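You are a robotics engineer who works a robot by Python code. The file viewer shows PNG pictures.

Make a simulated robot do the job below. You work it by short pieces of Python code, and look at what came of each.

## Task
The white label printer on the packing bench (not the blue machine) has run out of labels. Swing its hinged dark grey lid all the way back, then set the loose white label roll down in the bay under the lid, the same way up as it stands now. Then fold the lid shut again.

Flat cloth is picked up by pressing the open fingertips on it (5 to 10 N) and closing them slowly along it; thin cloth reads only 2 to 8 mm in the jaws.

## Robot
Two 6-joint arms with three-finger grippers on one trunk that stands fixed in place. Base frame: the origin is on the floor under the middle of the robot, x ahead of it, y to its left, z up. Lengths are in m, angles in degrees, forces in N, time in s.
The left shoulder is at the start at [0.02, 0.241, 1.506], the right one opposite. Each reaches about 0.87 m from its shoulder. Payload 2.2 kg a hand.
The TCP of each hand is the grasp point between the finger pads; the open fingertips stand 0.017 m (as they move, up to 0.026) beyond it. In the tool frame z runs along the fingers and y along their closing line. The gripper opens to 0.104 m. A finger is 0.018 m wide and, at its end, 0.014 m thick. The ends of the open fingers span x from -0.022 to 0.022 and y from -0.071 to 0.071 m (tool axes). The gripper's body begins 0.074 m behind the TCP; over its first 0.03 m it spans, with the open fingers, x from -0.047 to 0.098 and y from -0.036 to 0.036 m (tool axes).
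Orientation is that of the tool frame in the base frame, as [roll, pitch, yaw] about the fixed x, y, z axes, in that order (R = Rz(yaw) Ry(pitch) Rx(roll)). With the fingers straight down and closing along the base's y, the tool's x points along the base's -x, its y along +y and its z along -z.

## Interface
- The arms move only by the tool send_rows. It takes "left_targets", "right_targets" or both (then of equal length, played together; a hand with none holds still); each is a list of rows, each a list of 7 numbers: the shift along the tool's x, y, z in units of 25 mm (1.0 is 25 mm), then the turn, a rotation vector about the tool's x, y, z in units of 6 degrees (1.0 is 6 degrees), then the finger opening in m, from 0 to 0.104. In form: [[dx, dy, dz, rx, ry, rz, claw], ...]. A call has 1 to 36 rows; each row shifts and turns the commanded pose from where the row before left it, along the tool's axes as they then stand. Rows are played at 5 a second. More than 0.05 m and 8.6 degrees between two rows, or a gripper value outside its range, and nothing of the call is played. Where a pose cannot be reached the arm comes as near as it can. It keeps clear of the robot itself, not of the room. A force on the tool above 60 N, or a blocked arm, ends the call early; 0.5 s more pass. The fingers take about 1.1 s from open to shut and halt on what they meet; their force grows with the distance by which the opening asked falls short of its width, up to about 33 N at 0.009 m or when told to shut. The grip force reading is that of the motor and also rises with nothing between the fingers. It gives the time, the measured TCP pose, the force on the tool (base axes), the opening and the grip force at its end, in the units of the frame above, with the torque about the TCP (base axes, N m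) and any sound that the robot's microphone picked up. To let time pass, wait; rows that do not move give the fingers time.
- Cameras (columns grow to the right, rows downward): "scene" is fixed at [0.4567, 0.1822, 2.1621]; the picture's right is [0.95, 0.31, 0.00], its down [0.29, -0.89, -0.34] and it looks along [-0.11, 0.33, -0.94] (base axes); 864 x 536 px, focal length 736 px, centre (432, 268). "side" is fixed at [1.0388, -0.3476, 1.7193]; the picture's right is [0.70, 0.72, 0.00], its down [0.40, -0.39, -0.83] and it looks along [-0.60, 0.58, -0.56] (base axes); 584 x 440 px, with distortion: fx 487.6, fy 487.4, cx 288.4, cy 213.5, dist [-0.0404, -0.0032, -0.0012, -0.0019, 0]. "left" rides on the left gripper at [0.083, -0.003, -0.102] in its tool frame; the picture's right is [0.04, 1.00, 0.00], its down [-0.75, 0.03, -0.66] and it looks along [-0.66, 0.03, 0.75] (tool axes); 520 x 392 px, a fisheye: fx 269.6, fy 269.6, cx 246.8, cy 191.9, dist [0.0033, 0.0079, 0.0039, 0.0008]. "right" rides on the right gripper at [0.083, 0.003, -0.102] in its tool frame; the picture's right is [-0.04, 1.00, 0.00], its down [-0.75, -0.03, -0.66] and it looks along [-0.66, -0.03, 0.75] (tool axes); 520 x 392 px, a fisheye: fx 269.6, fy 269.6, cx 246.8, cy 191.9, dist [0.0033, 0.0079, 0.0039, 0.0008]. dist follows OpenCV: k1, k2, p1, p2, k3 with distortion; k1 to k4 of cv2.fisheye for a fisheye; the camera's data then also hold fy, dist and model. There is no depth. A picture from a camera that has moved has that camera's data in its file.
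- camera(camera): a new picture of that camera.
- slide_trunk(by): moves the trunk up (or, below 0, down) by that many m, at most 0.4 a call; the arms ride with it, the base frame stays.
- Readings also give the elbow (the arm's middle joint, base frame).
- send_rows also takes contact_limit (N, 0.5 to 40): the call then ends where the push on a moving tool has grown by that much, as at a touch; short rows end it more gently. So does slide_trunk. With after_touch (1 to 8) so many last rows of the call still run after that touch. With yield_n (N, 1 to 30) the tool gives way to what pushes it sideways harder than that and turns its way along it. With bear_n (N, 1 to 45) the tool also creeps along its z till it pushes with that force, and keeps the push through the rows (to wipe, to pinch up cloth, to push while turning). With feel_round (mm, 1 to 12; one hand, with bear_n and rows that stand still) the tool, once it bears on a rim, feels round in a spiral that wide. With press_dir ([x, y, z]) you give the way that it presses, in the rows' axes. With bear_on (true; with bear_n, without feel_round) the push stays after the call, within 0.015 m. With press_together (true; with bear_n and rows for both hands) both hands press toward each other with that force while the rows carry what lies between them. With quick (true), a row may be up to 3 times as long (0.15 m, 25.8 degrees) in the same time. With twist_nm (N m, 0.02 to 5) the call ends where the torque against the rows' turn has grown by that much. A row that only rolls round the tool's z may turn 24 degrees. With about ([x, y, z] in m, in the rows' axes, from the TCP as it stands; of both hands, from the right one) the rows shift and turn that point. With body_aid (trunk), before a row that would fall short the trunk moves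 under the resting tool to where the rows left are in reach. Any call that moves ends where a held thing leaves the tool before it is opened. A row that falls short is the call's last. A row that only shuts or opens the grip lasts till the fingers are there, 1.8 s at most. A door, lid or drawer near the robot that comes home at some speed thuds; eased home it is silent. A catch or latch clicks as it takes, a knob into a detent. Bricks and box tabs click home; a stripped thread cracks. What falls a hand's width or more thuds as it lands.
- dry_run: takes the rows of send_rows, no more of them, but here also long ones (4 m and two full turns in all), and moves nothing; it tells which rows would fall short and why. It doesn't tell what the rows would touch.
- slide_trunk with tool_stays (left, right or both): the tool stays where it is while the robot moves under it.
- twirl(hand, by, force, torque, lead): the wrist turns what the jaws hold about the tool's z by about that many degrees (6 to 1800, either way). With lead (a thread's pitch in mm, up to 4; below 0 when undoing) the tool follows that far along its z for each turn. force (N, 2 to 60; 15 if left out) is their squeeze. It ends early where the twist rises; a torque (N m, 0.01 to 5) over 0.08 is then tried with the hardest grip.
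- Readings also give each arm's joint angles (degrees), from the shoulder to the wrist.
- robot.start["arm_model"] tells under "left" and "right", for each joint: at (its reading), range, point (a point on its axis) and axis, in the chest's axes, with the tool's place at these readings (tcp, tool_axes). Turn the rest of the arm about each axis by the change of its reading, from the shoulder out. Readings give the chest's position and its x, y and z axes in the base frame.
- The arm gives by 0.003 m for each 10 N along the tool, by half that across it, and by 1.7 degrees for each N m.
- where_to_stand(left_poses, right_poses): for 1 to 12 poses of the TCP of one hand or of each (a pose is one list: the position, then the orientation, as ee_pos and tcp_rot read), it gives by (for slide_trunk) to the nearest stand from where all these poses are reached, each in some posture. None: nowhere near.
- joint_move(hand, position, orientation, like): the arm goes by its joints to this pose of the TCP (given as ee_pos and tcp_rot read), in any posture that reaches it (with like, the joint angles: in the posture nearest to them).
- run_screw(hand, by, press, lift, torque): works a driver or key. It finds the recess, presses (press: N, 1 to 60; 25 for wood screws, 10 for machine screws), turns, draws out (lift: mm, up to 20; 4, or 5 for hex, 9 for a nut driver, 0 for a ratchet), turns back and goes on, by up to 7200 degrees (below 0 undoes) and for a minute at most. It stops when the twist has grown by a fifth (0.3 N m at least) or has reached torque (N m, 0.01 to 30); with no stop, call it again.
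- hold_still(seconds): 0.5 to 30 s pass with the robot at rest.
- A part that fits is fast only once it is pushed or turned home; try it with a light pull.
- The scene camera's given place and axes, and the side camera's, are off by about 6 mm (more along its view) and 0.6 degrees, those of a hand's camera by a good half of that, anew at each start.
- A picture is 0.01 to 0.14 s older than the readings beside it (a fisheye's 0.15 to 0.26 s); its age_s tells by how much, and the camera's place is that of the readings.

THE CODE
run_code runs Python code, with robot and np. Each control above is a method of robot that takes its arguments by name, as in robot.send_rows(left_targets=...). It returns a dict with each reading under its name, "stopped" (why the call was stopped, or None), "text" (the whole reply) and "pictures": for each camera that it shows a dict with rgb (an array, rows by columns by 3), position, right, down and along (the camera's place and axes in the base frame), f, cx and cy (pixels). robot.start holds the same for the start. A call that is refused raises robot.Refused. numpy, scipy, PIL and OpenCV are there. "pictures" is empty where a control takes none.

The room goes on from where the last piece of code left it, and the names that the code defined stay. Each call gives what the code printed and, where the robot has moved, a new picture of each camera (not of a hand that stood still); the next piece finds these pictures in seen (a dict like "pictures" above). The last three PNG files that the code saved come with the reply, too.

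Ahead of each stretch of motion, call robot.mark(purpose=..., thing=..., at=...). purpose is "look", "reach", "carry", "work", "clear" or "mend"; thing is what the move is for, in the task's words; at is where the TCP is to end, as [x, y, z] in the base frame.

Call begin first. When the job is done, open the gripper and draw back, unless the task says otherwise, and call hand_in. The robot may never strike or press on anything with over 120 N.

Request:
begin()

```text
The code runs in /workdir/runs/start0.
t: 0.0
left_ee_pos: [0.361, 0.3734, 1.3714]
left_tcp_rot: [180.0, 0.0, 180.0]
left_force: [-0.1, -0.2, -0.5]
left_ft_torque: [0.03, 0.0, 0.02]
left_opening: 0.1039
left_finger_force: 0.1
left_joint angles: [-12.8, 139.1, 0.0, 122.1, 128.4, -54.6, 25.3]
left_elbow: [0.1067, 0.4691, 1.7521]
right_ee_pos: [0.5151, -0.2421, 1.1175]
right_tcp_rot: [-180.0, 0.0, 179.9]
right_force: [-1.1, -0.2, -0.3]
right_ft_torque: [0.0, 0.03, 0.01]
right_opening: 0.1039
right_finger_force: 0.1
right_joint angles: [29.4, 0.0, 0.0, 85.7, 0.0, -115.1, 0.0]
right_elbow: [0.2142, -0.2438, 1.2223]
trunk travel left (down, up): [-0.698, 0.044]
chest position: [0.0005, 0.0007, 1.5071]
chest axes: [[1.0, 0.0, -0.0008], [0.0, 1.0, -0.0001], [0.0008, 0.0001, 1.0]]
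at 0 s; pictures: scene, right, left, side
```

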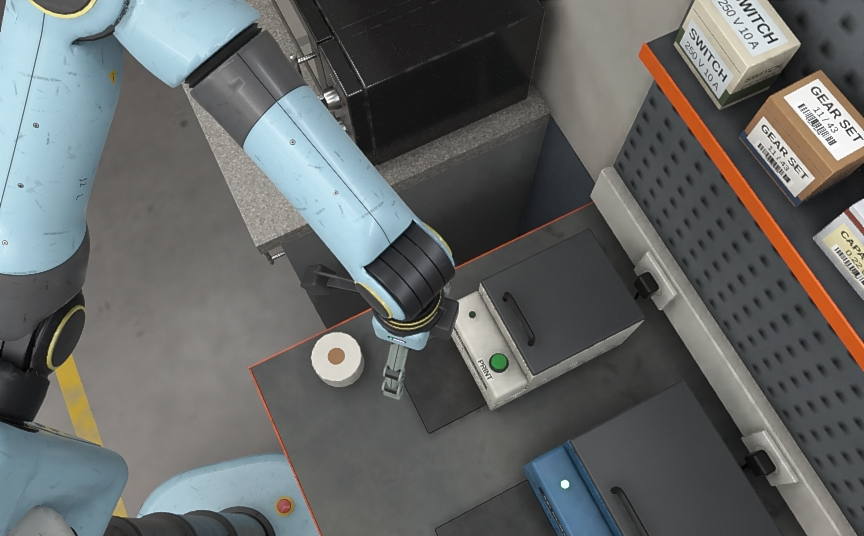

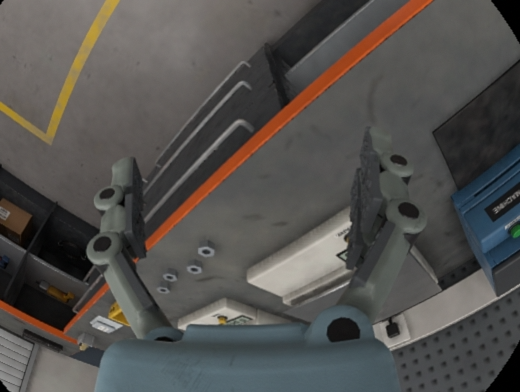

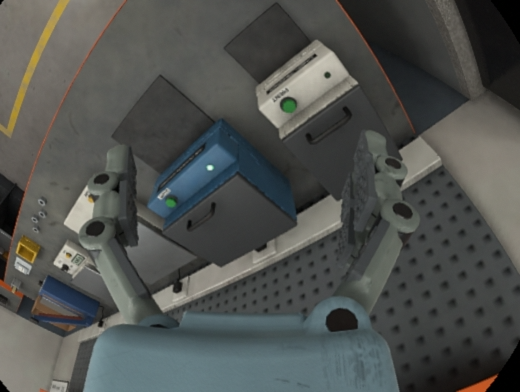

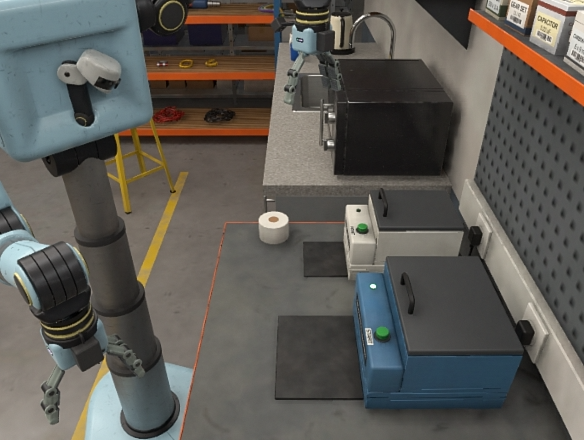

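```python
import numpy as np, cv2
from PIL import Image
S=robot.start
print(S.keys())
for k,p in S['pictures'].items():
    print(k,{a:(b if a!='rgb' else b.shape) for a,b in p.items()})
print(S['arm_model'])
def crop(p,box,sc,name):
    im=Image.fromarray(np.asarray(p['rgb']).astype(np.uint8)).crop(box)
    im=im.resize((int(im.width*sc),int(im.height*sc)),Image.BICUBIC); im.save(name)
P0=S['pictures']
crop(P0['scene'],(420,200,700,440),4,'a.png')
crop(P0['side'],(240,160,500,300),4,'b.png')
crop(P0['left'],(210,0,450,220),4,'c.png')
```

```text
dict_keys(['stopped', 'text', 't', 'left_ee_pos', 'left_tcp_rot', 'left_force', 'left_ft_torque', 'left_opening', 'left_finger_force', 'left_joint angles', 'left_elbow', 'right_ee_pos', 'right_tcp_rot', 'right_force', 'right_ft_torque', 'right_opening', 'right_finger_force', 'right_joint angles', 'right_elbow', 'trunk travel left (down, up)', 'chest position', 'chest axes', 'pictures', 'arm_model'])
scene {'position': array([0.4567, 0.1822, 2.1621]), 'right': array([0.9513, 0.3083, 0.    ]), 'down': array([ 0.2894, -0.893 , -0.3448]), 'along': array([-0.1063,  0.328 , -0.9387]), 'f': 736.3, 'cx': 432.0, 'cy': 268.0, 'age_s': 0.083, 'rgb': (536, 864, 3)}
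right {'position': array([ 0.4328, -0.2365,  1.219 ]), 'right': array([4.160e-02, 9.991e-01, 1.000e-04]), 'down': array([ 0.7534, -0.0315,  0.6569]), 'along': array([ 0.6563, -0.0272, -0.754 ]), 'f': 269.6, 'cx': 246.8, 'cy': 191.9, 'fy': 269.6, 'dist': array([0.0033, 0.0079, 0.0039, 0.0008]), 'model': 'fisheye', 'age_s': 0.229, 'rgb': (392, 520, 3)}
left {'position': array([0.278 , 0.3691, 1.4731]), 'right': array([-0.0417,  0.9991,  0.0014]), 'down': array([0.7536, 0.0305, 0.6566]), 'along': array([ 0.656 ,  0.0285, -0.7542]), 'f': 269.6, 'cx': 246.8, 'cy': 191.9, 'fy': 269.6, 'dist': array([0.0033, 0.0079, 0.0039, 0.0008]), 'model': 'fisheye', 'age_s': 0.176, 'rgb': (392, 520, 3)}
side {'position': array([ 1.0388, -0.3476,  1.7193]), 'right': array([0.6956, 0.7185, 0.    ]), 'down': array([ 0.4001, -0.3873, -0.8306]), 'along': array([-0.5968,  0.5778, -0.5568]), 'f': 487.6, 'cx': 288.4, 'cy': 213.5, 'fy': 487.4, 'dist': array([-0.0404, -0.0032, -0.0012, -0.0019,  0.    ]), 'model': 'radial', 'age_s': 0.087, 'rgb': (440, 584, 3)}
{'left': {'at': [-12.8, 139.08, 0.0, 122.09, 128.4, -54.59, 25.27], 'range': [[-66.0, 170.0], [-23.0, 147.0], [0.0, 0.0], [2.0, 144.0], [-164.0, 164.0], [-115.0, 115.0], [-172.0, 172.0]], 'point': [[0.0195, 0.17, 0.0003], [0.0195, 0.241, 0.0003], [0.0367, 0.3084, 0.0762], [0.1065, 0.4658, 0.2465], [0.2013, 0.4474, 0.2032], [0.3602, 0.3725, 0.0785], [0.3603, 0.3725, 0.0235]], 'axis': [[0.0, -1.0, -0.0001], [0.9752, 0.0, -0.2212], [0.0, 0.0, 0.0], [-0.1449, 0.7557, -0.6387], [-0.7375, 0.3479, 0.5789], [-0.4269, -0.9043, -0.0005], [-0.0009, -0.0001, 1.0]], 'slides': [False, False, False, False, False, False, False], 'tcp': [0.3604, 0.3725, -0.1337], 'tool_axes': [[-1.0, 0.0001, -0.0009], [0.0001, 1.0, 0.0001], [0.0009, 0.0001, -1.0]]}, 'right': {'at':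 [29.43, 0.0, 0.0, 85.72, 0.0, -115.12, 0.0], 'range': [[-66.0, 170.0], [-23.0, 147.0], [0.0, 0.0], [2.0, 144.0], [-164.0, 164.0], [-115.0, 115.0], [-172.0, 172.0]], 'point': [[0.0195, -0.1704, 0.0002], [0.0195, -0.2414, 0.0002], [0.0701, -0.2414, -0.0894], [0.2147, -0.2413, -0.2837], [0.3194, -0.2413, -0.2681], [0.5144, -0.2413, -0.1764], [0.5144, -0.2413, -0.2314]], 'axis': [[0.0, -1.0, -0.0001], [-0.8708, 0.0001, -0.4917], [0.0, 0.0, 0.0], [0.0, -1.0, -0.0001], [0.905, -0.0001, 0.4254], [0.0, -1.0, -0.0001], [0.0009, 0.0001, -1.0]], 'slides': [False, False, False, False, False, False, False], 'tcp': [0.5146, -0.2413, -0.3886], 'tool_axes': [[-1.0, 0.0001, -0.0009], [0.0001, 1.0, 0.0001], [0.0009, 0.0001, -1.0]]}}
at 0 s; pictures: a.png, b.png, c.png
```

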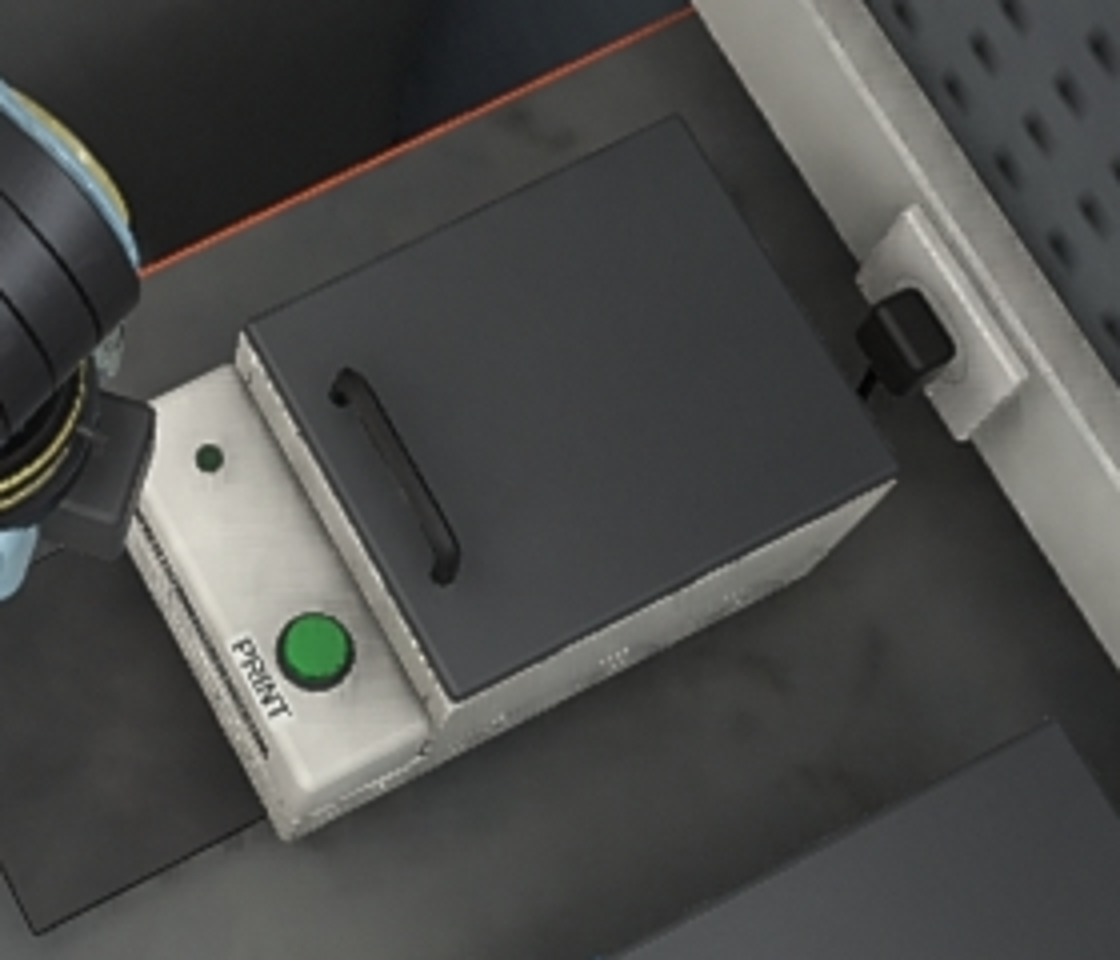

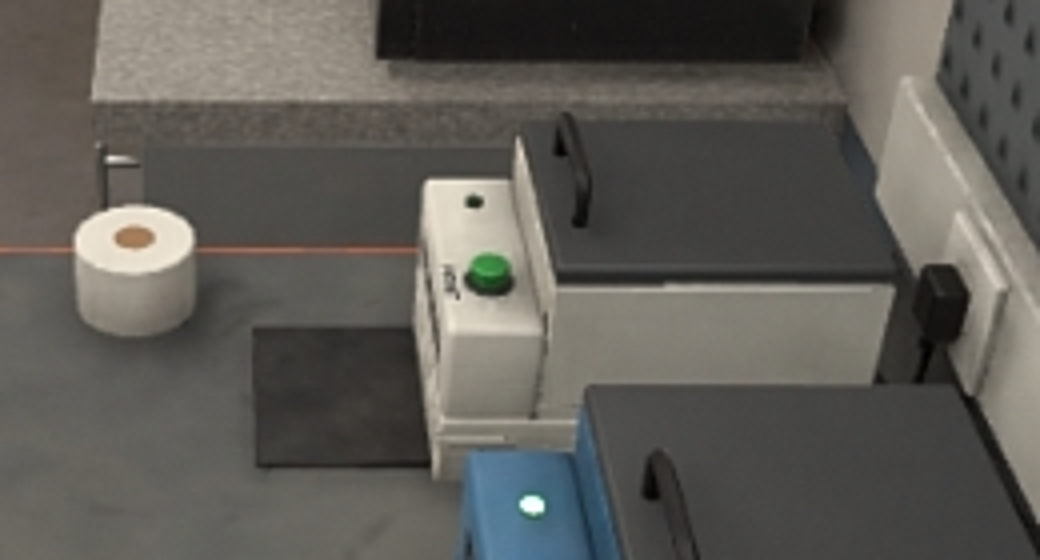

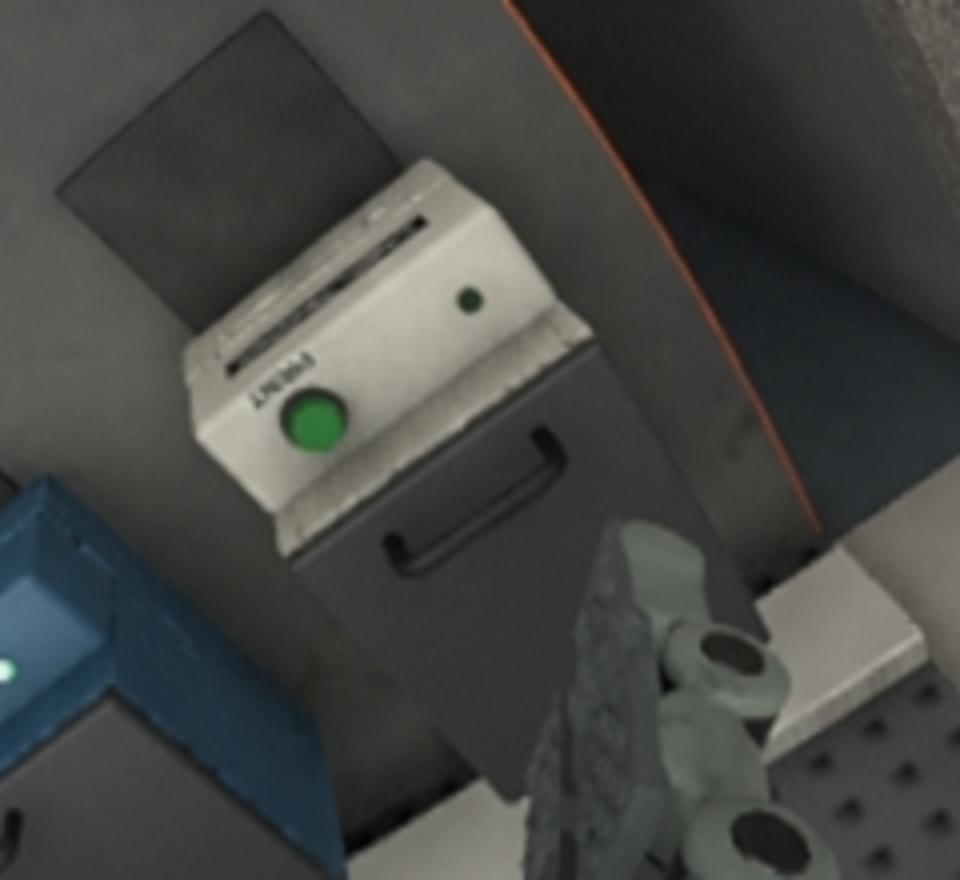

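```python
from scipy.spatial.transform import Rotation as Rot
from scipy.optimize import least_squares
np.set_printoptions(precision=4,suppress=True)
def Kof(p): return np.array([[p['f'],0,p['cx']],[0,p.get('fy',p['f']),p['cy']],[0,0,1.]])
def Rc(p): return np.array([p['right'],p['down'],p['along']])
def ray(p,uv):
    uv=np.array(uv,float).reshape(1,1,2)
    m=p.get('model')
    if m=='fisheye': n=cv2.fisheye.undistortPoints(uv,Kof(p),np.array(p['dist'],float)).ravel()
    elif m: n=cv2.undistortPoints(uv,Kof(p),np.array(p['dist'],float)).ravel()
    else: n=np.array([(uv[0,0,0]-p['cx'])/p['f'],(uv[0,0,1]-p['cy'])/p['f']])
    d=Rc(p).T@np.array([n[0],n[1],1]); return np.array(p['position']),d/np.linalg.norm(d)
def proj(p,X):
    X=np.atleast_2d(np.array(X,float)); c=(X-np.array(p['position']))@Rc(p).T
    m=p.get('model')
    if m=='fisheye':
        r=np.hypot(c[:,0],c[:,1]); th=np.arctan2(r,c[:,2]); k=p['dist']
        td=th*(1+k[0]*th**2+k[1]*th**4+k[2]*th**6+k[3]*th**8)
        n=c[:,:2]*(td/np.maximum(r,1e-9))[:,None]
        return n*[p['f'],p['fy']]+[p['cx'],p['cy']]
    if m: return cv2.projectPoints(c.reshape(-1,1,3),np.zeros(3),np.zeros(3),Kof(p),np.array(p['dist'],float))[0].reshape(-1,2)
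    return c[:,:2]/c[:,2:]*p['f']+[p['cx'],p['cy']]
def tri(obs):
    A=np.zeros((3,3));b=np.zeros(3)
    for p,uv in obs:
        o,d=ray(p,uv);M=np.eye(3)-np.outer(d,d);A+=M;b+=M@o
    X=np.linalg.solve(A,b)
    return X,[np.round(proj(p,X)[0]-uv,1) for p,uv in obs]
def onz(p,uv,z):
    o,d=ray(p,uv); return o+d*(z-o[2])/d[2]
sc=lambda x,y:(P0['scene'],(420+x/4-.5,200+y/4-.5))
sd=lambda x,y:(P0['side'],(240+x/4-.5,160+y/4-.5))
lf=lambda x,y:(P0['left'],(210+x/4-.5,0+y/4-.5))
pts={
'lidFL':[sc(247,325),sd(522,124),lf(598,348)],
'lidFR':[sc(457,695),sd(558,270),lf(293,572)],
'lidBR':[sc(897,470),sd(897,270)],
'lidBL':[sc(680,115),sd(826,122)],
'btn':[sc(316,647),sd(489,266),lf(316,424)],
'led':[sc(208,458),sd(474,201),lf(469,299)],
'footL':[sc(340,397),sd(561,152),lf(541,433)],
'footR':[sc(442,576),sd(580,221),lf(393,541)],
'matFR':[sc(38,934),sd(257,466),lf(57,192)],
}
for k,o in pts.items(): print(k,*tri(o))
crop(P0['scene'],(290,310,400,420),8,'a.png')
crop(P0['side'],(240,195,310,260),12,'b.png')
```

```text
lidFL [0.4054 0.5666 1.0577] [array([-5.3,  1.5]), array([1. , 0.9]), array([2.2, 3.4])]
lidFR [0.5241 0.4483 1.0599] [array([-5.2,  1.7]), array([1.1, 0.8]), array([2.1, 2.9])]
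lidBR [0.666  0.5864 1.0672] [array([-2.3,  0.9]), array([ 1.7, -0.4])]
lidBL [0.5498 0.7043 1.0681] [array([-2.9,  1.3]), array([ 2. , -0.4])]
btn [0.4671 0.4571 1.0285] [array([-6. ,  1.5]), array([0.4, 1.1]), array([2.8, 4.2])]
led [0.4044 0.5209 1.0174] [array([-5.7,  1.7]), array([0.4, 1. ]), array([3. , 4.2])]
footL [0.4481 0.5489 1.0614] [array([-5.6,  0.9]), array([0.4, 1.4]), array([2.4, 4.4])]
footR [0.5054 0.4912 1.0634] [array([-5.5,  0.9]), array([0.3, 1.4]), array([2.4, 4. ])]
matFR [0.3923 0.3332 0.8987] [array([-5.7,  2.2]), array([0.2, 0.2]), array([3.1, 3.5])]
at 0 s; pictures: a.png, b.png
```

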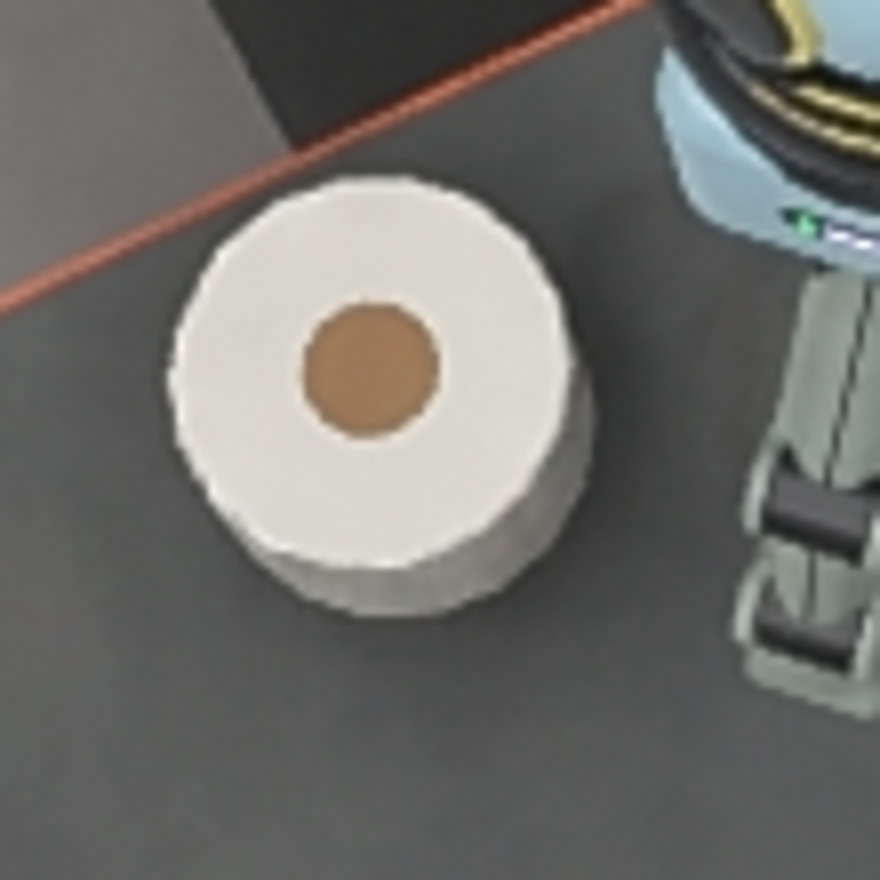

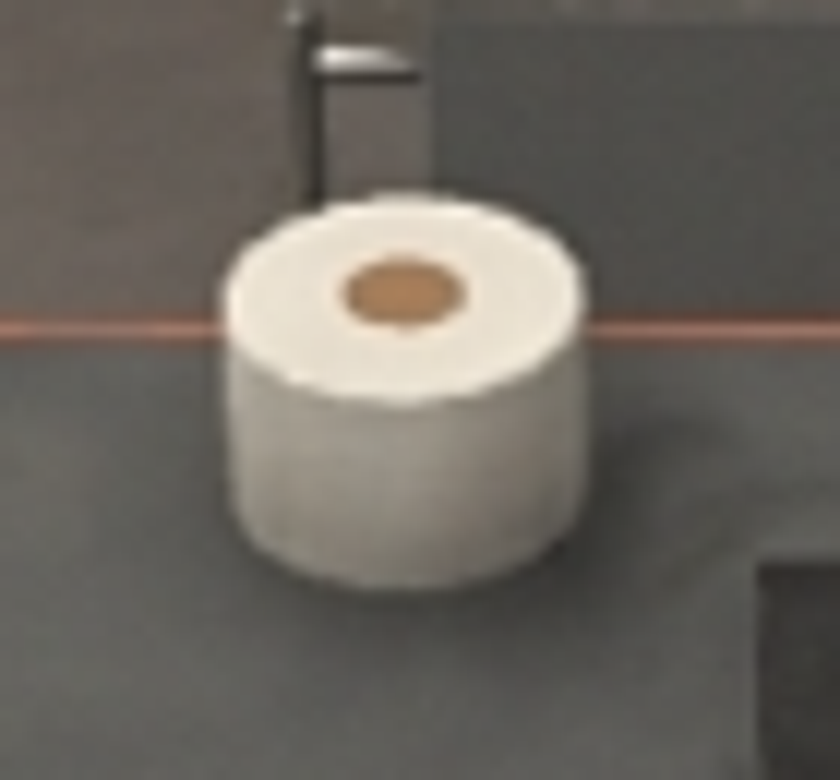

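```python
Sx=lambda x,y:(P0['scene'],(x,y)); Dx=lambda x,y:(P0['side'],(x,y)); Lx=lambda x,y:(P0['left'],(x,y))
pts['rolltop']=[Sx(290+371/8-.5,310+369/8-.5),Dx(240+403/12-.5,195+292/12-.5)]
pts['benchcorner']=[Sx(250,369),Dx(225,222.5)]
pts['trunkingtop']=[Sx(604,169),sd(905,78),lf(920,635)]
pts['shelfcorner']=[Sx(644,44),Dx(471,9)]
pts['blueled']=[Sx(564.5,484),sd(532,505),Lx(210,167.5)]
pts['bluelidFL']=[Sx(571,440),sd(588,388),lf(112,692)]
pts['bluelidBL']=[sc(1050,718),sd(950,387)]
pts['matFL']=[sd(253,328),lf(267,10)]
pts['counter']=[Sx(256,248),sd(93,100)]
for k,o in pts.items(): print(k,*tri(o))
crop(P0['side'],(20,300,170,440),7,'a.png')
crop(P0['side'],(265,0,365,120),8,'b.png')
crop(P0['scene'],(290,230,480,420),5,'c.png')
```

```text
lidFL [0.4054 0.5666 1.0577] [array([-5.3,  1.5]), array([1. , 0.9]), array([2.2, 3.4])]
lidFR [0.5241 0.4483 1.0599] [array([-5.2,  1.7]), array([1.1, 0.8]), array([2.1, 2.9])]
lidBR [0.666  0.5864 1.0672] [array([-2.3,  0.9]), array([ 1.7, -0.4])]
lidBL [0.5498 0.7043 1.0681] [array([-2.9,  1.3]), array([ 2. , -0.4])]
btn [0.4671 0.4571 1.0285] [array([-6. ,  1.5]), array([0.4, 1.1]), array([2.8, 4.2])]
led [0.4044 0.5209 1.0174] [array([-5.7,  1.7]), array([0.4, 1. ]), array([3. , 4.2])]
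footL [0.4481 0.5489 1.0614] [array([-5.6,  0.9]), array([0.4, 1.4]), array([2.4, 4.4])]
footR [0.5054 0.4912 1.0634] [array([-5.5,  0.9]), array([0.3, 1.4]), array([2.4, 4. ])]
matFR [0.3923 0.3332 0.8987] [array([-5.7,  2.2]), array([0.2, 0.2]), array([3.1, 3.5])]
rolltop [0.2113 0.402  0.9536] [array([-2.9,  1.6]), array([ 2. , -0.1])]
benchcorner [0.0652 0.3434 0.8961] [array([-3.2,  1.9]), array([ 2.1, -0. ])]
trunkingtop [0.5426 0.8298 1.0417] [array([-6.9,  0.9]), array([1.6, 1.6]), array([1.4, 3.4])]
shelfcorner [0.5157 0.7188 1.5078] [array([-3.9,  1.9]), array([ 2. , -0.8])]
blueled [0.614  0.3113 1.0216] [array([-5.3,  1.3]), array([0.4, 1.1]), array([2.2, 2.9])]
bluelidFL [0.6008 0.3704 1.0576] [array([-6.4,  1. ]), array([0.1, 1.8]), array([2.7, 4.2])]
bluelidBL [0.7412 0.5092 1.0668] [array([-2.6,  0.9]), array([ 1.9, -0.4])]
matFL [0.2856 0.4311 0.8993] [array([-1.6,  0.1]), array([1.6, 1.6])]
counter [-0.0066  0.5541  0.9098] [array([-2.3,  1.2]), array([ 1.4, -0.1])]
at 0 s; pictures: a.png, b.png, c.png
```

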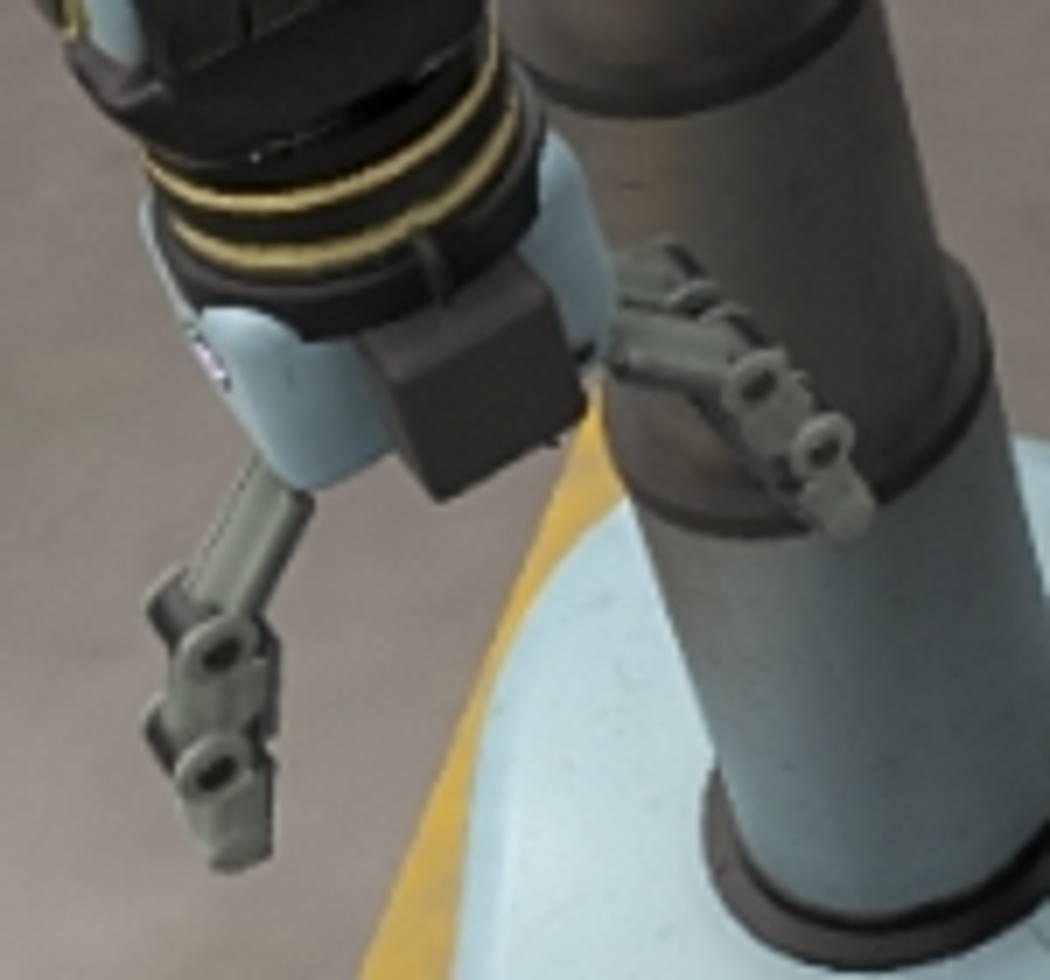

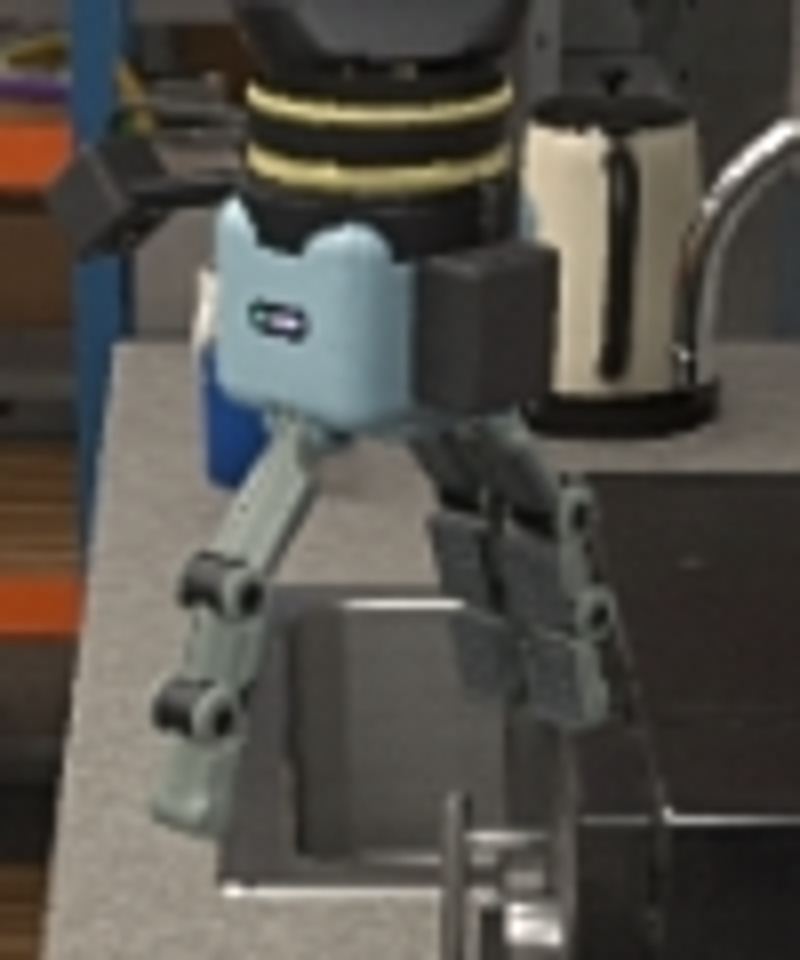

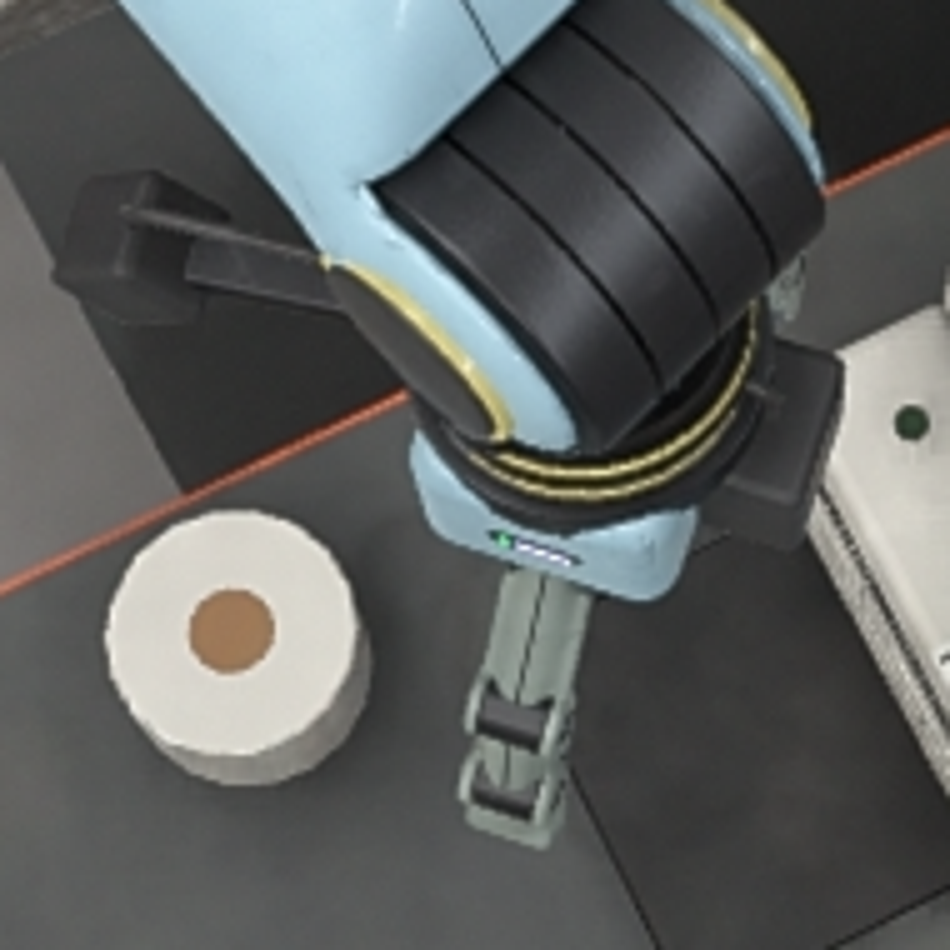

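```python
AM=S['arm_model']['left']
def fk(q,chest=np.array([0.0005,0.0007,1.5071])):
    R=np.eye(3);t=np.zeros(3);P=[]
    for i in range(7):
        p=np.array(AM['point'][i]);a=np.array(AM['axis'][i])
        P.append(R@p+t+chest)
        if np.linalg.norm(a)<.5: continue
        Ri=Rot.from_rotvec(a/np.linalg.norm(a)*np.radians(q[i]-AM['at'][i])).as_matrix()
        t=t+R@(p-Ri@p);R=R@Ri
    return R@np.array(AM['tcp'])+t+chest,R@np.array(AM['tool_axes']).T,np.array(P)
idx=[0,1,3,4,5,6]
def ik(p,R,q0,dz=0):
    ch=np.array([0.0005,0.0007,1.5071+dz])
    def f(x):
        q=np.zeros(7);q[idx]=x;a,B,_=fk(q,ch)
        return np.r_[(a-p)*10,Rot.from_matrix(B@R.T).as_rotvec()]
    r=least_squares(f,np.array(q0,float)[idx]);q=np.zeros(7);q[idx]=r.x
    return q,np.linalg.norm(r.fun)
yaw=np.radians(44.6);U=np.array([np.cos(yaw),np.sin(yaw),0]);V=np.array([-np.sin(yaw),np.cos(yaw),0]);Z=np.array([0,0,1.])
H=np.array([0.606,0.647,1.058])
def Rth(th):
    t=np.radians(th);z=U*np.cos(t)-Z*np.sin(t);y=U*np.sin(t)+Z*np.cos(t)
    return np.array([np.cross(y,z),y,z]).T
for name,q0,dzs in [('up',AM['at'],[0,-.1]),('down',[10,27,0,95,0,-50,90],[0])]:
  for dz in dzs:
    print(name,dz);q=q0
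    for al in [0,20,45,70,90,105,115]:
        a=np.radians(al);E=H+0.2*(-U*np.cos(a)+Z*np.sin(a));R=Rth(45)
        q,e=ik(E-0.01*R[:,2]-0.01*R[:,1],R,q,dz);P=fk(q,np.array([0,0,1.507+dz]))[2]
        print(al,np.round(q),round(e,3),'elbow',P[3],'wrist u,z',round((P[5]-H)@U,3),round(P[5][2],3))
    for nm,p in [('roll',[.211,.402,.935]),('rollup',[.3,.45,1.12]),('over',[.535,.575,1.13]),('bay',[.535,.575,1.0])]:
        q,e=ik(np.array(p),Rth(90),q,dz);print(nm,np.round(q),round(e,3))
```

```text
up 0
0 [-81. 151.   0. 101.  20. -49.  86.] 0.0 elbow [0.3221 0.4049 1.525 ] wrist u,z -0.365 1.208
20 [-68. 145.   0. 108.  23. -48.  73.] 0.0 elbow [0.29   0.4397 1.5853] wrist u,z -0.353 1.276
45 [-54. 137.   0. 107.  33. -43.  53.] 0.0 elbow [0.2429 0.473  1.6297] wrist u,z -0.306 1.349
70 [-52. 137.   0.  93.  48. -32.  34.] 0.0 elbow [0.2354 0.4747 1.6396] wrist u,z -0.233 1.396
90 [-59. 140.   0.  75.  69. -21.  15.] 0.0 elbow [0.2607 0.4604 1.6186] wrist u,z -0.165 1.408
105 [-70. 143.   0.  56. 105. -16. -18.] 0.0 elbow [0.2878 0.4463 1.5748] wrist u,z -0.113 1.401
115 [-81. 145.   0.  37. 144. -18. -51.] 0.0 elbow [0.3031 0.4362 1.5203] wrist u,z -0.081 1.389
roll [-95. 144.   0. 108. 172.  22. -73.] 0.0
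rollup [ -20.   72.    0.  118.  245.   80. -198.] 0.0
over [  47.   34.    0.   44.  202.   96. -250.] 0.0
bay [  54.   29.    0.   11.  198.   65. -256.] 0.085
up -0.1
0 [-61. 142.   0. 114.  25. -51.  68.] 0.0 elbow [0.2705 0.4532 1.5107] wrist u,z -0.365 1.208
20 [-47. 135.   0. 118.  34. -51.  51.] 0.0 elbow [0.2162 0.4856 1.5495] wrist u,z -0.353 1.276
45 [-35. 131.   0. 112.  48. -47.  29.] 0.0 elbow [0.1725 0.5015 1.573 ] wrist u,z -0.306 1.349
70 [-36. 134.   0.  97.  65. -37.  11.] 0.0 elbow [0.1834 0.4871 1.5842] wrist u,z -0.233 1.396
90 [-45. 139.   0.  78.  86. -28.  -8.] 0.0 elbow [0.2218 0.4678 1.5696] wrist u,z -0.165 1.408
105 [-56. 142.   0.  60. 112. -24. -31.] 0.0 elbow [0.2597 0.4532 1.5339] wrist u,z -0.113 1.401
115 [-66. 144.   0.  44. 136. -25. -51.] 0.0 elbow [0.2853 0.4437 1.4909] wrist u,z -0.081 1.389
roll [ 93.  42.   0. 256. 190. -12.  82.] 0.0
rollup [ 143.   62.    0.  256.  466.   48. -208.] 0.0
over [ 101.   34.    0.  328.  533.   67. -256.] 0.0
bay [  79.   32.    0.  343.  547.   64. -259.] 0.0
down 0
0 [ -4.  29.   0. 101.  -7. -67. -34.] 0.0 elbow [0.0283 0.4048 1.2043] wrist u,z -0.365 1.208
20 [ -1.  35.   0. 108.  -0. -77. -35.] 0.0 elbow [0.043  0.4396 1.2267] wrist u,z -0.353 1.276
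45 [  8.  43.   0. 107.   9. -83. -38.] 0.0 elbow [0.0849 0.473  1.2611] wrist u,z -0.306 1.349
70 [ 22.  43.   0.  93.  12. -81. -48.] 0.0 elbow [0.1415 0.4747 1.2854] wrist u,z -0.233 1.396
90 [ 35.  40.   0.  75.  10. -75. -57.] 0.0 elbow [0.1949 0.4603 1.3077] wrist u,z -0.165 1.408
105 [ 46.  37.   0.  56.   7. -65. -64.] 0.0 elbow [0.238  0.4463 1.3376] wrist u,z -0.113 1.401
115 [ 56.  35.   0.  37.   4. -55. -69.] 0.0 elbow [0.2707 0.4362 1.3749] wrist u,z -0.081 1.389
roll [-29.  36.   0. 108.  32. -76. -35.] 0.0
rollup [-20.  72.   0. 118.  65. -80. -18.] 0.0
over [ 47.  34.   0.  44.  22. -96. -69.] 0.0
bay [ 54.  29.   0.  11.  18. -65. -76.] 0.085
at 0 s; pictures: none, as the robot has not moved
```

```python
def eul(R): return Rot.from_matrix(R).as_euler('xyz',degrees=True)
def Rof(e): return Rot.from_euler('xyz',e,degrees=True).as_matrix()
E0=H-0.2*U
pre=E0-0.07*U+0.085*Z;Rp=Rth(45)
q1,e=ik(pre,Rp,[-4,30,0,101,-7,-67,-34]);print(pre,eul(Rp),q1,e)
for s in np.linspace(0,1,11):
    q=np.array(AM['at'])*(1-s)+q1*s;a,B,P=fk(q);print(round(s,1),a,B[:,2],'elb',P[3],'wr',P[5])
def rows_between(p0,R0,p1,R1,w):
    d=R0.T@(p1-p0)/0.025;r=np.degrees(Rot.from_matrix(R0.T@R1).as_rotvec())/6
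    return [*map(float,d),*map(float,r),float(w)]
r=robot.dry_run(left_targets=[rows_between(np.array(S['left_ee_pos']),Rof(S['left_tcp_rot']),pre,Rp,0.04)]);print(r['text'])
print(robot.where_to_stand(left_poses=[[*pre,*eul(Rp)],[.535,.575,1.0,*eul(Rth(90))],[.211,.402,.935,*eul(Rth(90))],[*(H+0.06*U+0.19*Z),*eul(Rp)]])['text'])
for k,o in {'mwtopfront':[Sx(349,93),Dx(338,100)],'mwbotback':[Sx(529,97),Dx(442,174)]}.items(): print(k,*tri(o))
```

```text
[0.4138 0.4574 1.143 ] [135.    0.  134.6] [ -8.5823  33.0925   0.     121.8087  -4.3279 -84.6077 -32.3376] 5.7644518522173e-13
0.0 [0.3609 0.3732 1.3734] [ 0.0009  0.0001 -1.    ] elb [0.107  0.4665 1.7536] wr [0.3607 0.3732 1.5856]
0.1 [0.3654 0.4021 1.3501] [ 0.0515  0.0151 -0.9986] elb [0.0954 0.5104 1.7095] wr [0.3545 0.399  1.562 ]
0.2 [0.3729 0.4267 1.3236] [ 0.1187  0.0344 -0.9923] elb [0.0829 0.5451 1.6582] wr [0.3477 0.4194 1.5342]
0.3 [0.3827 0.4462 1.2954] [ 0.1976  0.0589 -0.9785] elb [0.0701 0.5694 1.6013] wr [0.3408 0.4338 1.503 ]
0.4 [0.3936 0.4608 1.267 ] [ 0.2817  0.0905 -0.9552] elb [0.0575 0.5826 1.5408] wr [0.3339 0.4416 1.4697]
0.5 [0.4045 0.4705 1.2398] [ 0.3639  0.1315 -0.9221] elb [0.0455 0.5841 1.4788] wr [0.3273 0.4426 1.4355]
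0.6 [0.414  0.4758 1.2147] [ 0.4367  0.184  -0.8806] elb [0.0346 0.574  1.4174] wr [0.3214 0.4368 1.4016]
0.7 [0.4208 0.4771 1.1923] [ 0.4927  0.2487 -0.8339] elb [0.0251 0.5525 1.3587] wr [0.3162 0.4243 1.3693]
0.8 [0.4235 0.4745 1.1728] [ 0.5255  0.3248 -0.7864] elb [0.0172 0.5204 1.3048] wr [0.312  0.4056 1.3397]
0.9 [0.4214 0.468  1.1563] [ 0.5301  0.4091 -0.7428] elb [0.0113 0.4788 1.2575] wr [0.3089 0.3812 1.3139]
1.0 [0.4138 0.4574 1.143 ] [ 0.5035  0.4965 -0.7071] elb [0.0072 0.4291 1.2185] wr [0.3069 0.352  1.293 ]
every row is in reach
by: None
mwtopfront [0.1294 0.7532 1.1842] [array([-4.4,  2.2]), array([ 2.5, -0.4])]
mwbotback [0.3842 1.0027 0.9333] [array([-2.3,  1.1]), array([ 1.5, -0.4])]
at 0 s; pictures: scene, side
```

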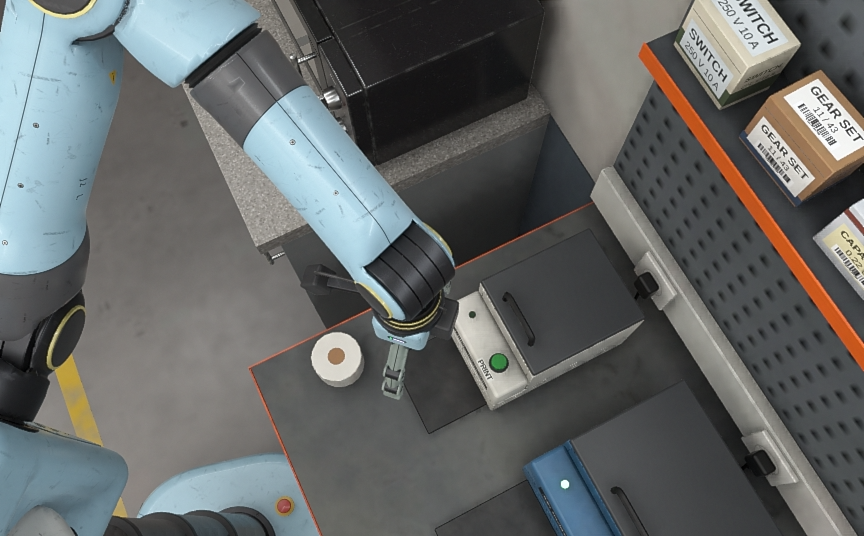

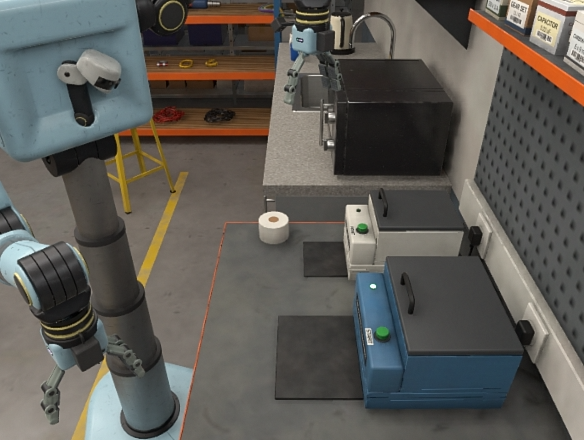

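```python
tests={'pre':[*pre,*eul(Rp)],'bay':[.535,.575,1.0,*eul(Rth(90))],'bay-2':[.521,.561,1.0,*eul(Rth(90))],'bay-4':[.507,.547,1.0,*eul(Rth(90))],'bay75':[.535,.575,1.0,*eul(Rth(75))],'bay80':[.535,.575,1.0,*eul(Rth(80))],'over':[.535,.575,1.13,*eul(Rth(90))],'roll':[.211,.402,.935,*eul(Rth(90))],
'open100':[*(H+0.02*U+0.195*Z),*eul(Rp)],'open110':[*(H+0.055*U+0.19*Z),*eul(Rp)],'open110_35':[*(H+0.055*U+0.19*Z),*eul(Rth(35))],'open120_35':[*(H+0.085*U+0.175*Z),*eul(Rth(35))]}
for k,v in tests.items(): print(k,robot.where_to_stand(left_poses=[[float(x) for x in v]])['text'])
```

```text
pre by: 0.0
bay by: -0.3
bay-2 by: -0.3
bay-4 by: -0.3
bay75 by: -0.3
bay80 by: -0.3
over by: -0.2
roll by: 0.0
open100 by: -0.1
open110 by: -0.1
open110_35 by: -0.1
open120_35 by: -0.1
at 0 s; pictures: scene, side
```

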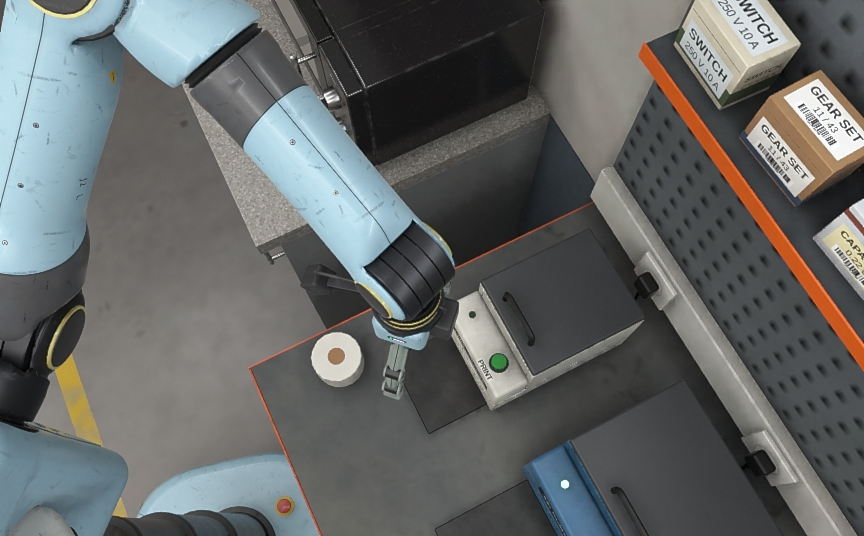

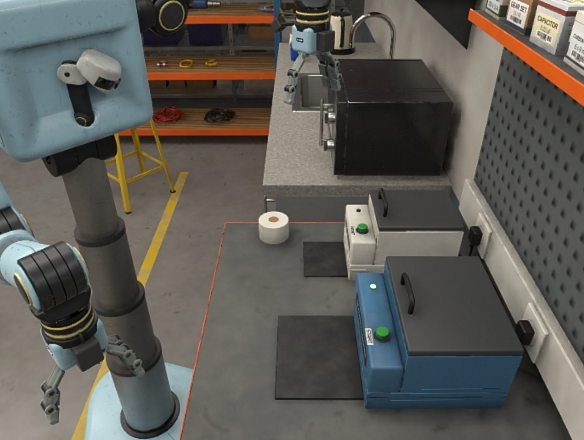

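```python
p0=np.array(S['left_ee_pos']);R0=Rof(S['left_tcp_rot'])
for k in ['over','bay-4','bay','open110','roll']:
    v=tests[k];print(k,robot.dry_run(left_targets=[rows_between(p0,R0,np.array(v[:3]),Rof(v[3:]),0.04)])['text'])
hk=E0-0.015*U+0.008*Z
print('hook',robot.dry_run(left_targets=[rows_between(p0,R0,pre,Rp,0.04),rows_between(pre,Rp,hk,Rp,0.04)])['text'])
```

```text
over left hand would fall short: row 1 (row 1: joint 1 at its end (1 is at the shoulder); short by 0.057 m and 7.0 degrees; another posture of the arm reaches the last pose; with body_aid the robot looks for a place from which the rows are in reach)
bay-4 left hand would fall short: row 1 (row 1: joint 1 at its end (1 is at the shoulder); short by 0.135 m and 14.0 degrees; another posture of the arm reaches the last pose; with body_aid the robot looks for a place from which the rows are in reach)
bay left hand would fall short: row 1 (row 1: joint 1 at its end (1 is at the shoulder); short by 0.157 m and 16.0 degrees; the last pose is in reach with the trunk moved by -0.05 m; with body_aid the robot looks for a place from which the rows are in reach)
open110 left hand would fall short: row 1 (row 1: joint 1 at its end (1 is at the shoulder); short by 0.033 m and 5.0 degrees; another posture of the arm reaches the last pose; with body_aid the robot looks for a place from which the rows are in reach)
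roll left hand would fall short: row 1 (row 1: joint 1 at its end (1 is at the shoulder); short by 0.127 m and 12.0 degrees; another posture of the arm reaches the last pose; with body_aid the robot looks for a place from which the rows are in reach)
hook left hand would fall short: row 2 (row 2: joint 1, 2 at its end (1 is at the shoulder); short by 0.082 m and 0.0 degrees; another posture of the arm reaches the last pose; with body_aid the robot looks for a place from which the rows are in reach)
at 0 s; pictures: scene, side
```

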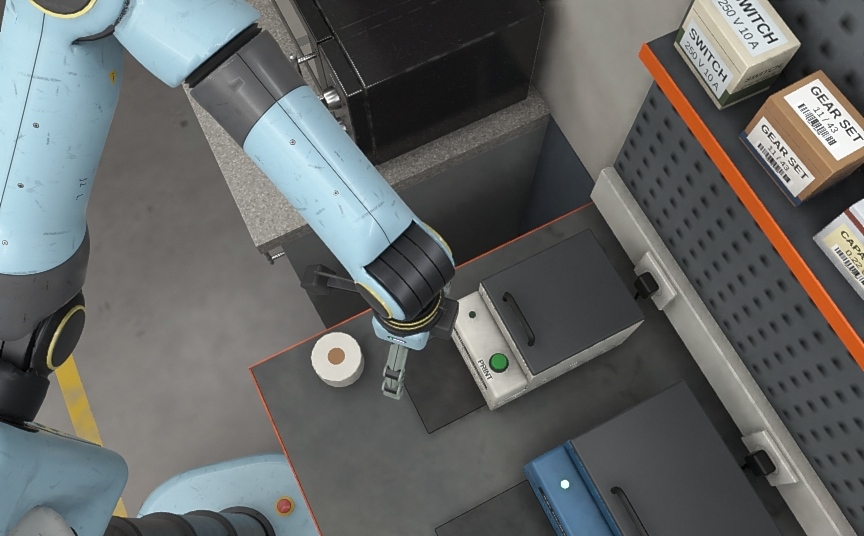

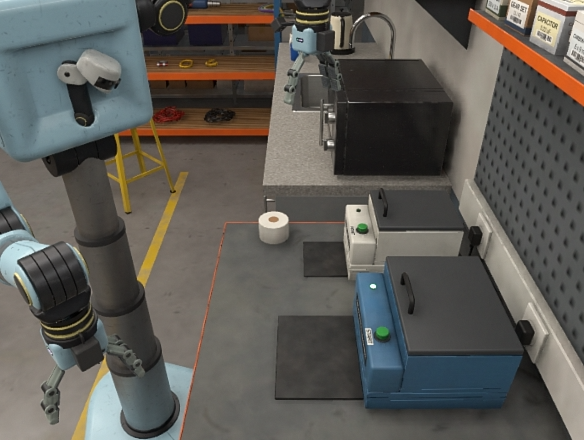

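```python
robot.mark(purpose="reach",thing="dark grey lid of the white label printer",at=[float(x) for x in hk])
r=robot.joint_move(hand='left',position=[float(x) for x in pre],orientation=[float(x) for x in eul(Rp)],like=[float(x) for x in q1]);print(r['text'])
last=r
```

```text
t: 3.7
left_ee_pos: [0.4148, 0.4577, 1.1419]
left_tcp_rot: [134.9, 0.3, 134.7]
left_force: [-0.1, -0.2, 0.4]
left_ft_torque: [0.0, 0.0, 0.02]
left_opening: 0.1039
left_finger_force: 0.0
left_joint angles: [-8.5, 33.4, 0.0, 121.9, -4.0, -84.6, -31.9]
left_elbow: [0.0098, 0.4295, 1.2188]
right_ee_pos: [0.5151, -0.2423, 1.1174]
right_tcp_rot: [-180.0, 0.0, 179.9]
right_force: [0.1, 0.4, 0.1]
right_ft_torque: [-0.02, 0.01, -0.03]
right_opening: 0.1039
right_finger_force: 0.1
right_joint angles: [29.5, 0.0, 0.0, 85.7, 0.0, -115.2, 0.0]
right_elbow: [0.2142, -0.2438, 1.2223]
trunk travel left (down, up): [-0.698, 0.044]
chest position: [0.0005, 0.0004, 1.5066]
chest axes: [[1.0, 0.0, -0.0008], [0.0, 1.0, 0.0001], [0.0008, -0.0001, 1.0]]
at 4 s; pictures: scene, left, side
```

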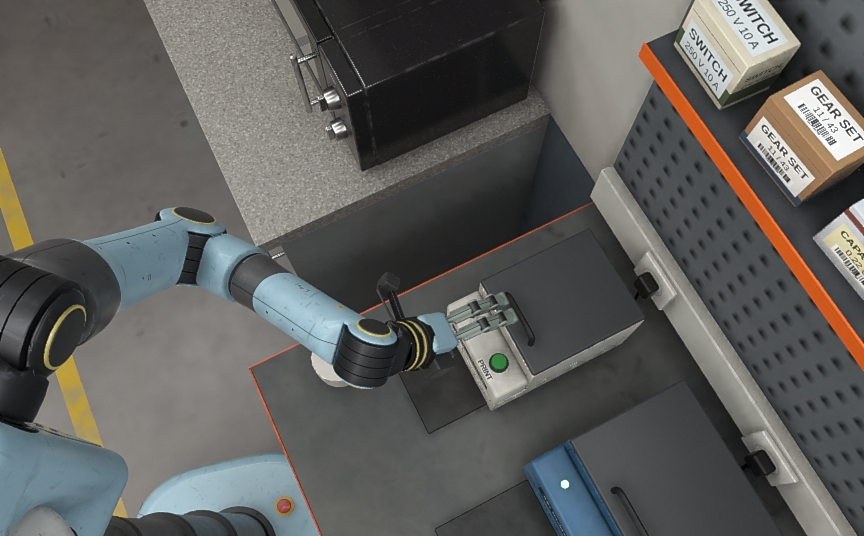

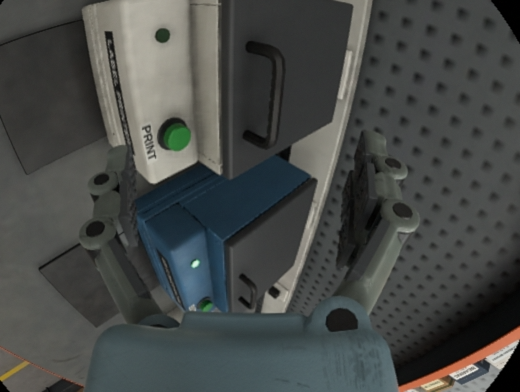

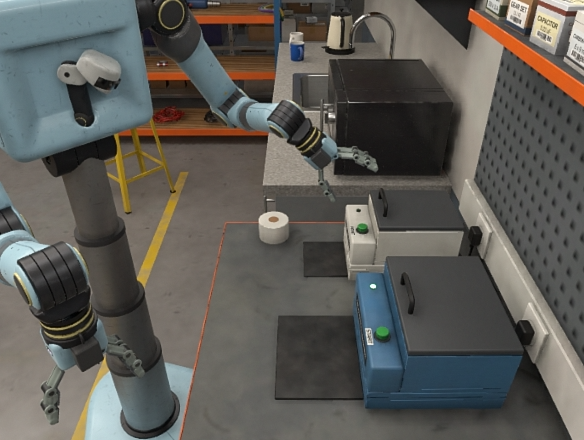

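```python
def avg(cam,n=6):
    ps=[robot.camera(camera=cam)['pictures'][cam] for _ in range(n)]
    p=dict(ps[-1]);p['rgb']=np.mean([x['rgb'].astype(float) for x in ps],0);return p
def crop(p,box,sc,name,g=1.0,pts=None,lines=None):
    a=(np.clip(np.asarray(p['rgb'],float)/255,0,1)**g*255).astype(np.uint8)
    im=Image.fromarray(a).crop(box);im=np.array(im.resize((int(im.width*sc),int(im.height*sc)),Image.BICUBIC))
    f=lambda X:((proj(p,X)+.5-box[:2])*sc)
    if pts is not None:
        for x in f(pts): cv2.circle(im,(int(x[0]),int(x[1])),3,(255,0,0),-1)
    for L in (lines or []):
        L=np.array(L);D=np.vstack([np.linspace(L[i],L[i+1],12) for i in range(len(L)-1)])
        cv2.polylines(im,[f(D).astype(np.int32)],False,(255,255,0),1,cv2.LINE_AA)
    Image.fromarray(im).save(name)
P1={c:avg(c) for c in ['scene','side','left']}
print({k:v for k,v in P1['left'].items() if k!='rgb'})
crop(P1['left'],(70,0,370,200),5,'a.png',.7)
crop(P1['side'],(295,125,415,245),9,'b.png',.7)
crop(P1['scene'],(420,265,560,415),8,'c.png',.7)
```

```text
{'position': array([0.3033, 0.4662, 1.2111]), 'right': array([0.4726, 0.5267, 0.7066]), 'down': array([ 0.2123, -0.8461,  0.4888]), 'along': array([ 0.8554, -0.081 , -0.5117]), 'f': 269.6, 'cx': 246.8, 'cy': 191.9, 'fy': 269.6, 'dist': array([0.0033, 0.0079, 0.0039, 0.0008]), 'model': 'fisheye', 'age_s': 0.175}
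at 4 s; pictures: a.png, b.png, c.png
```

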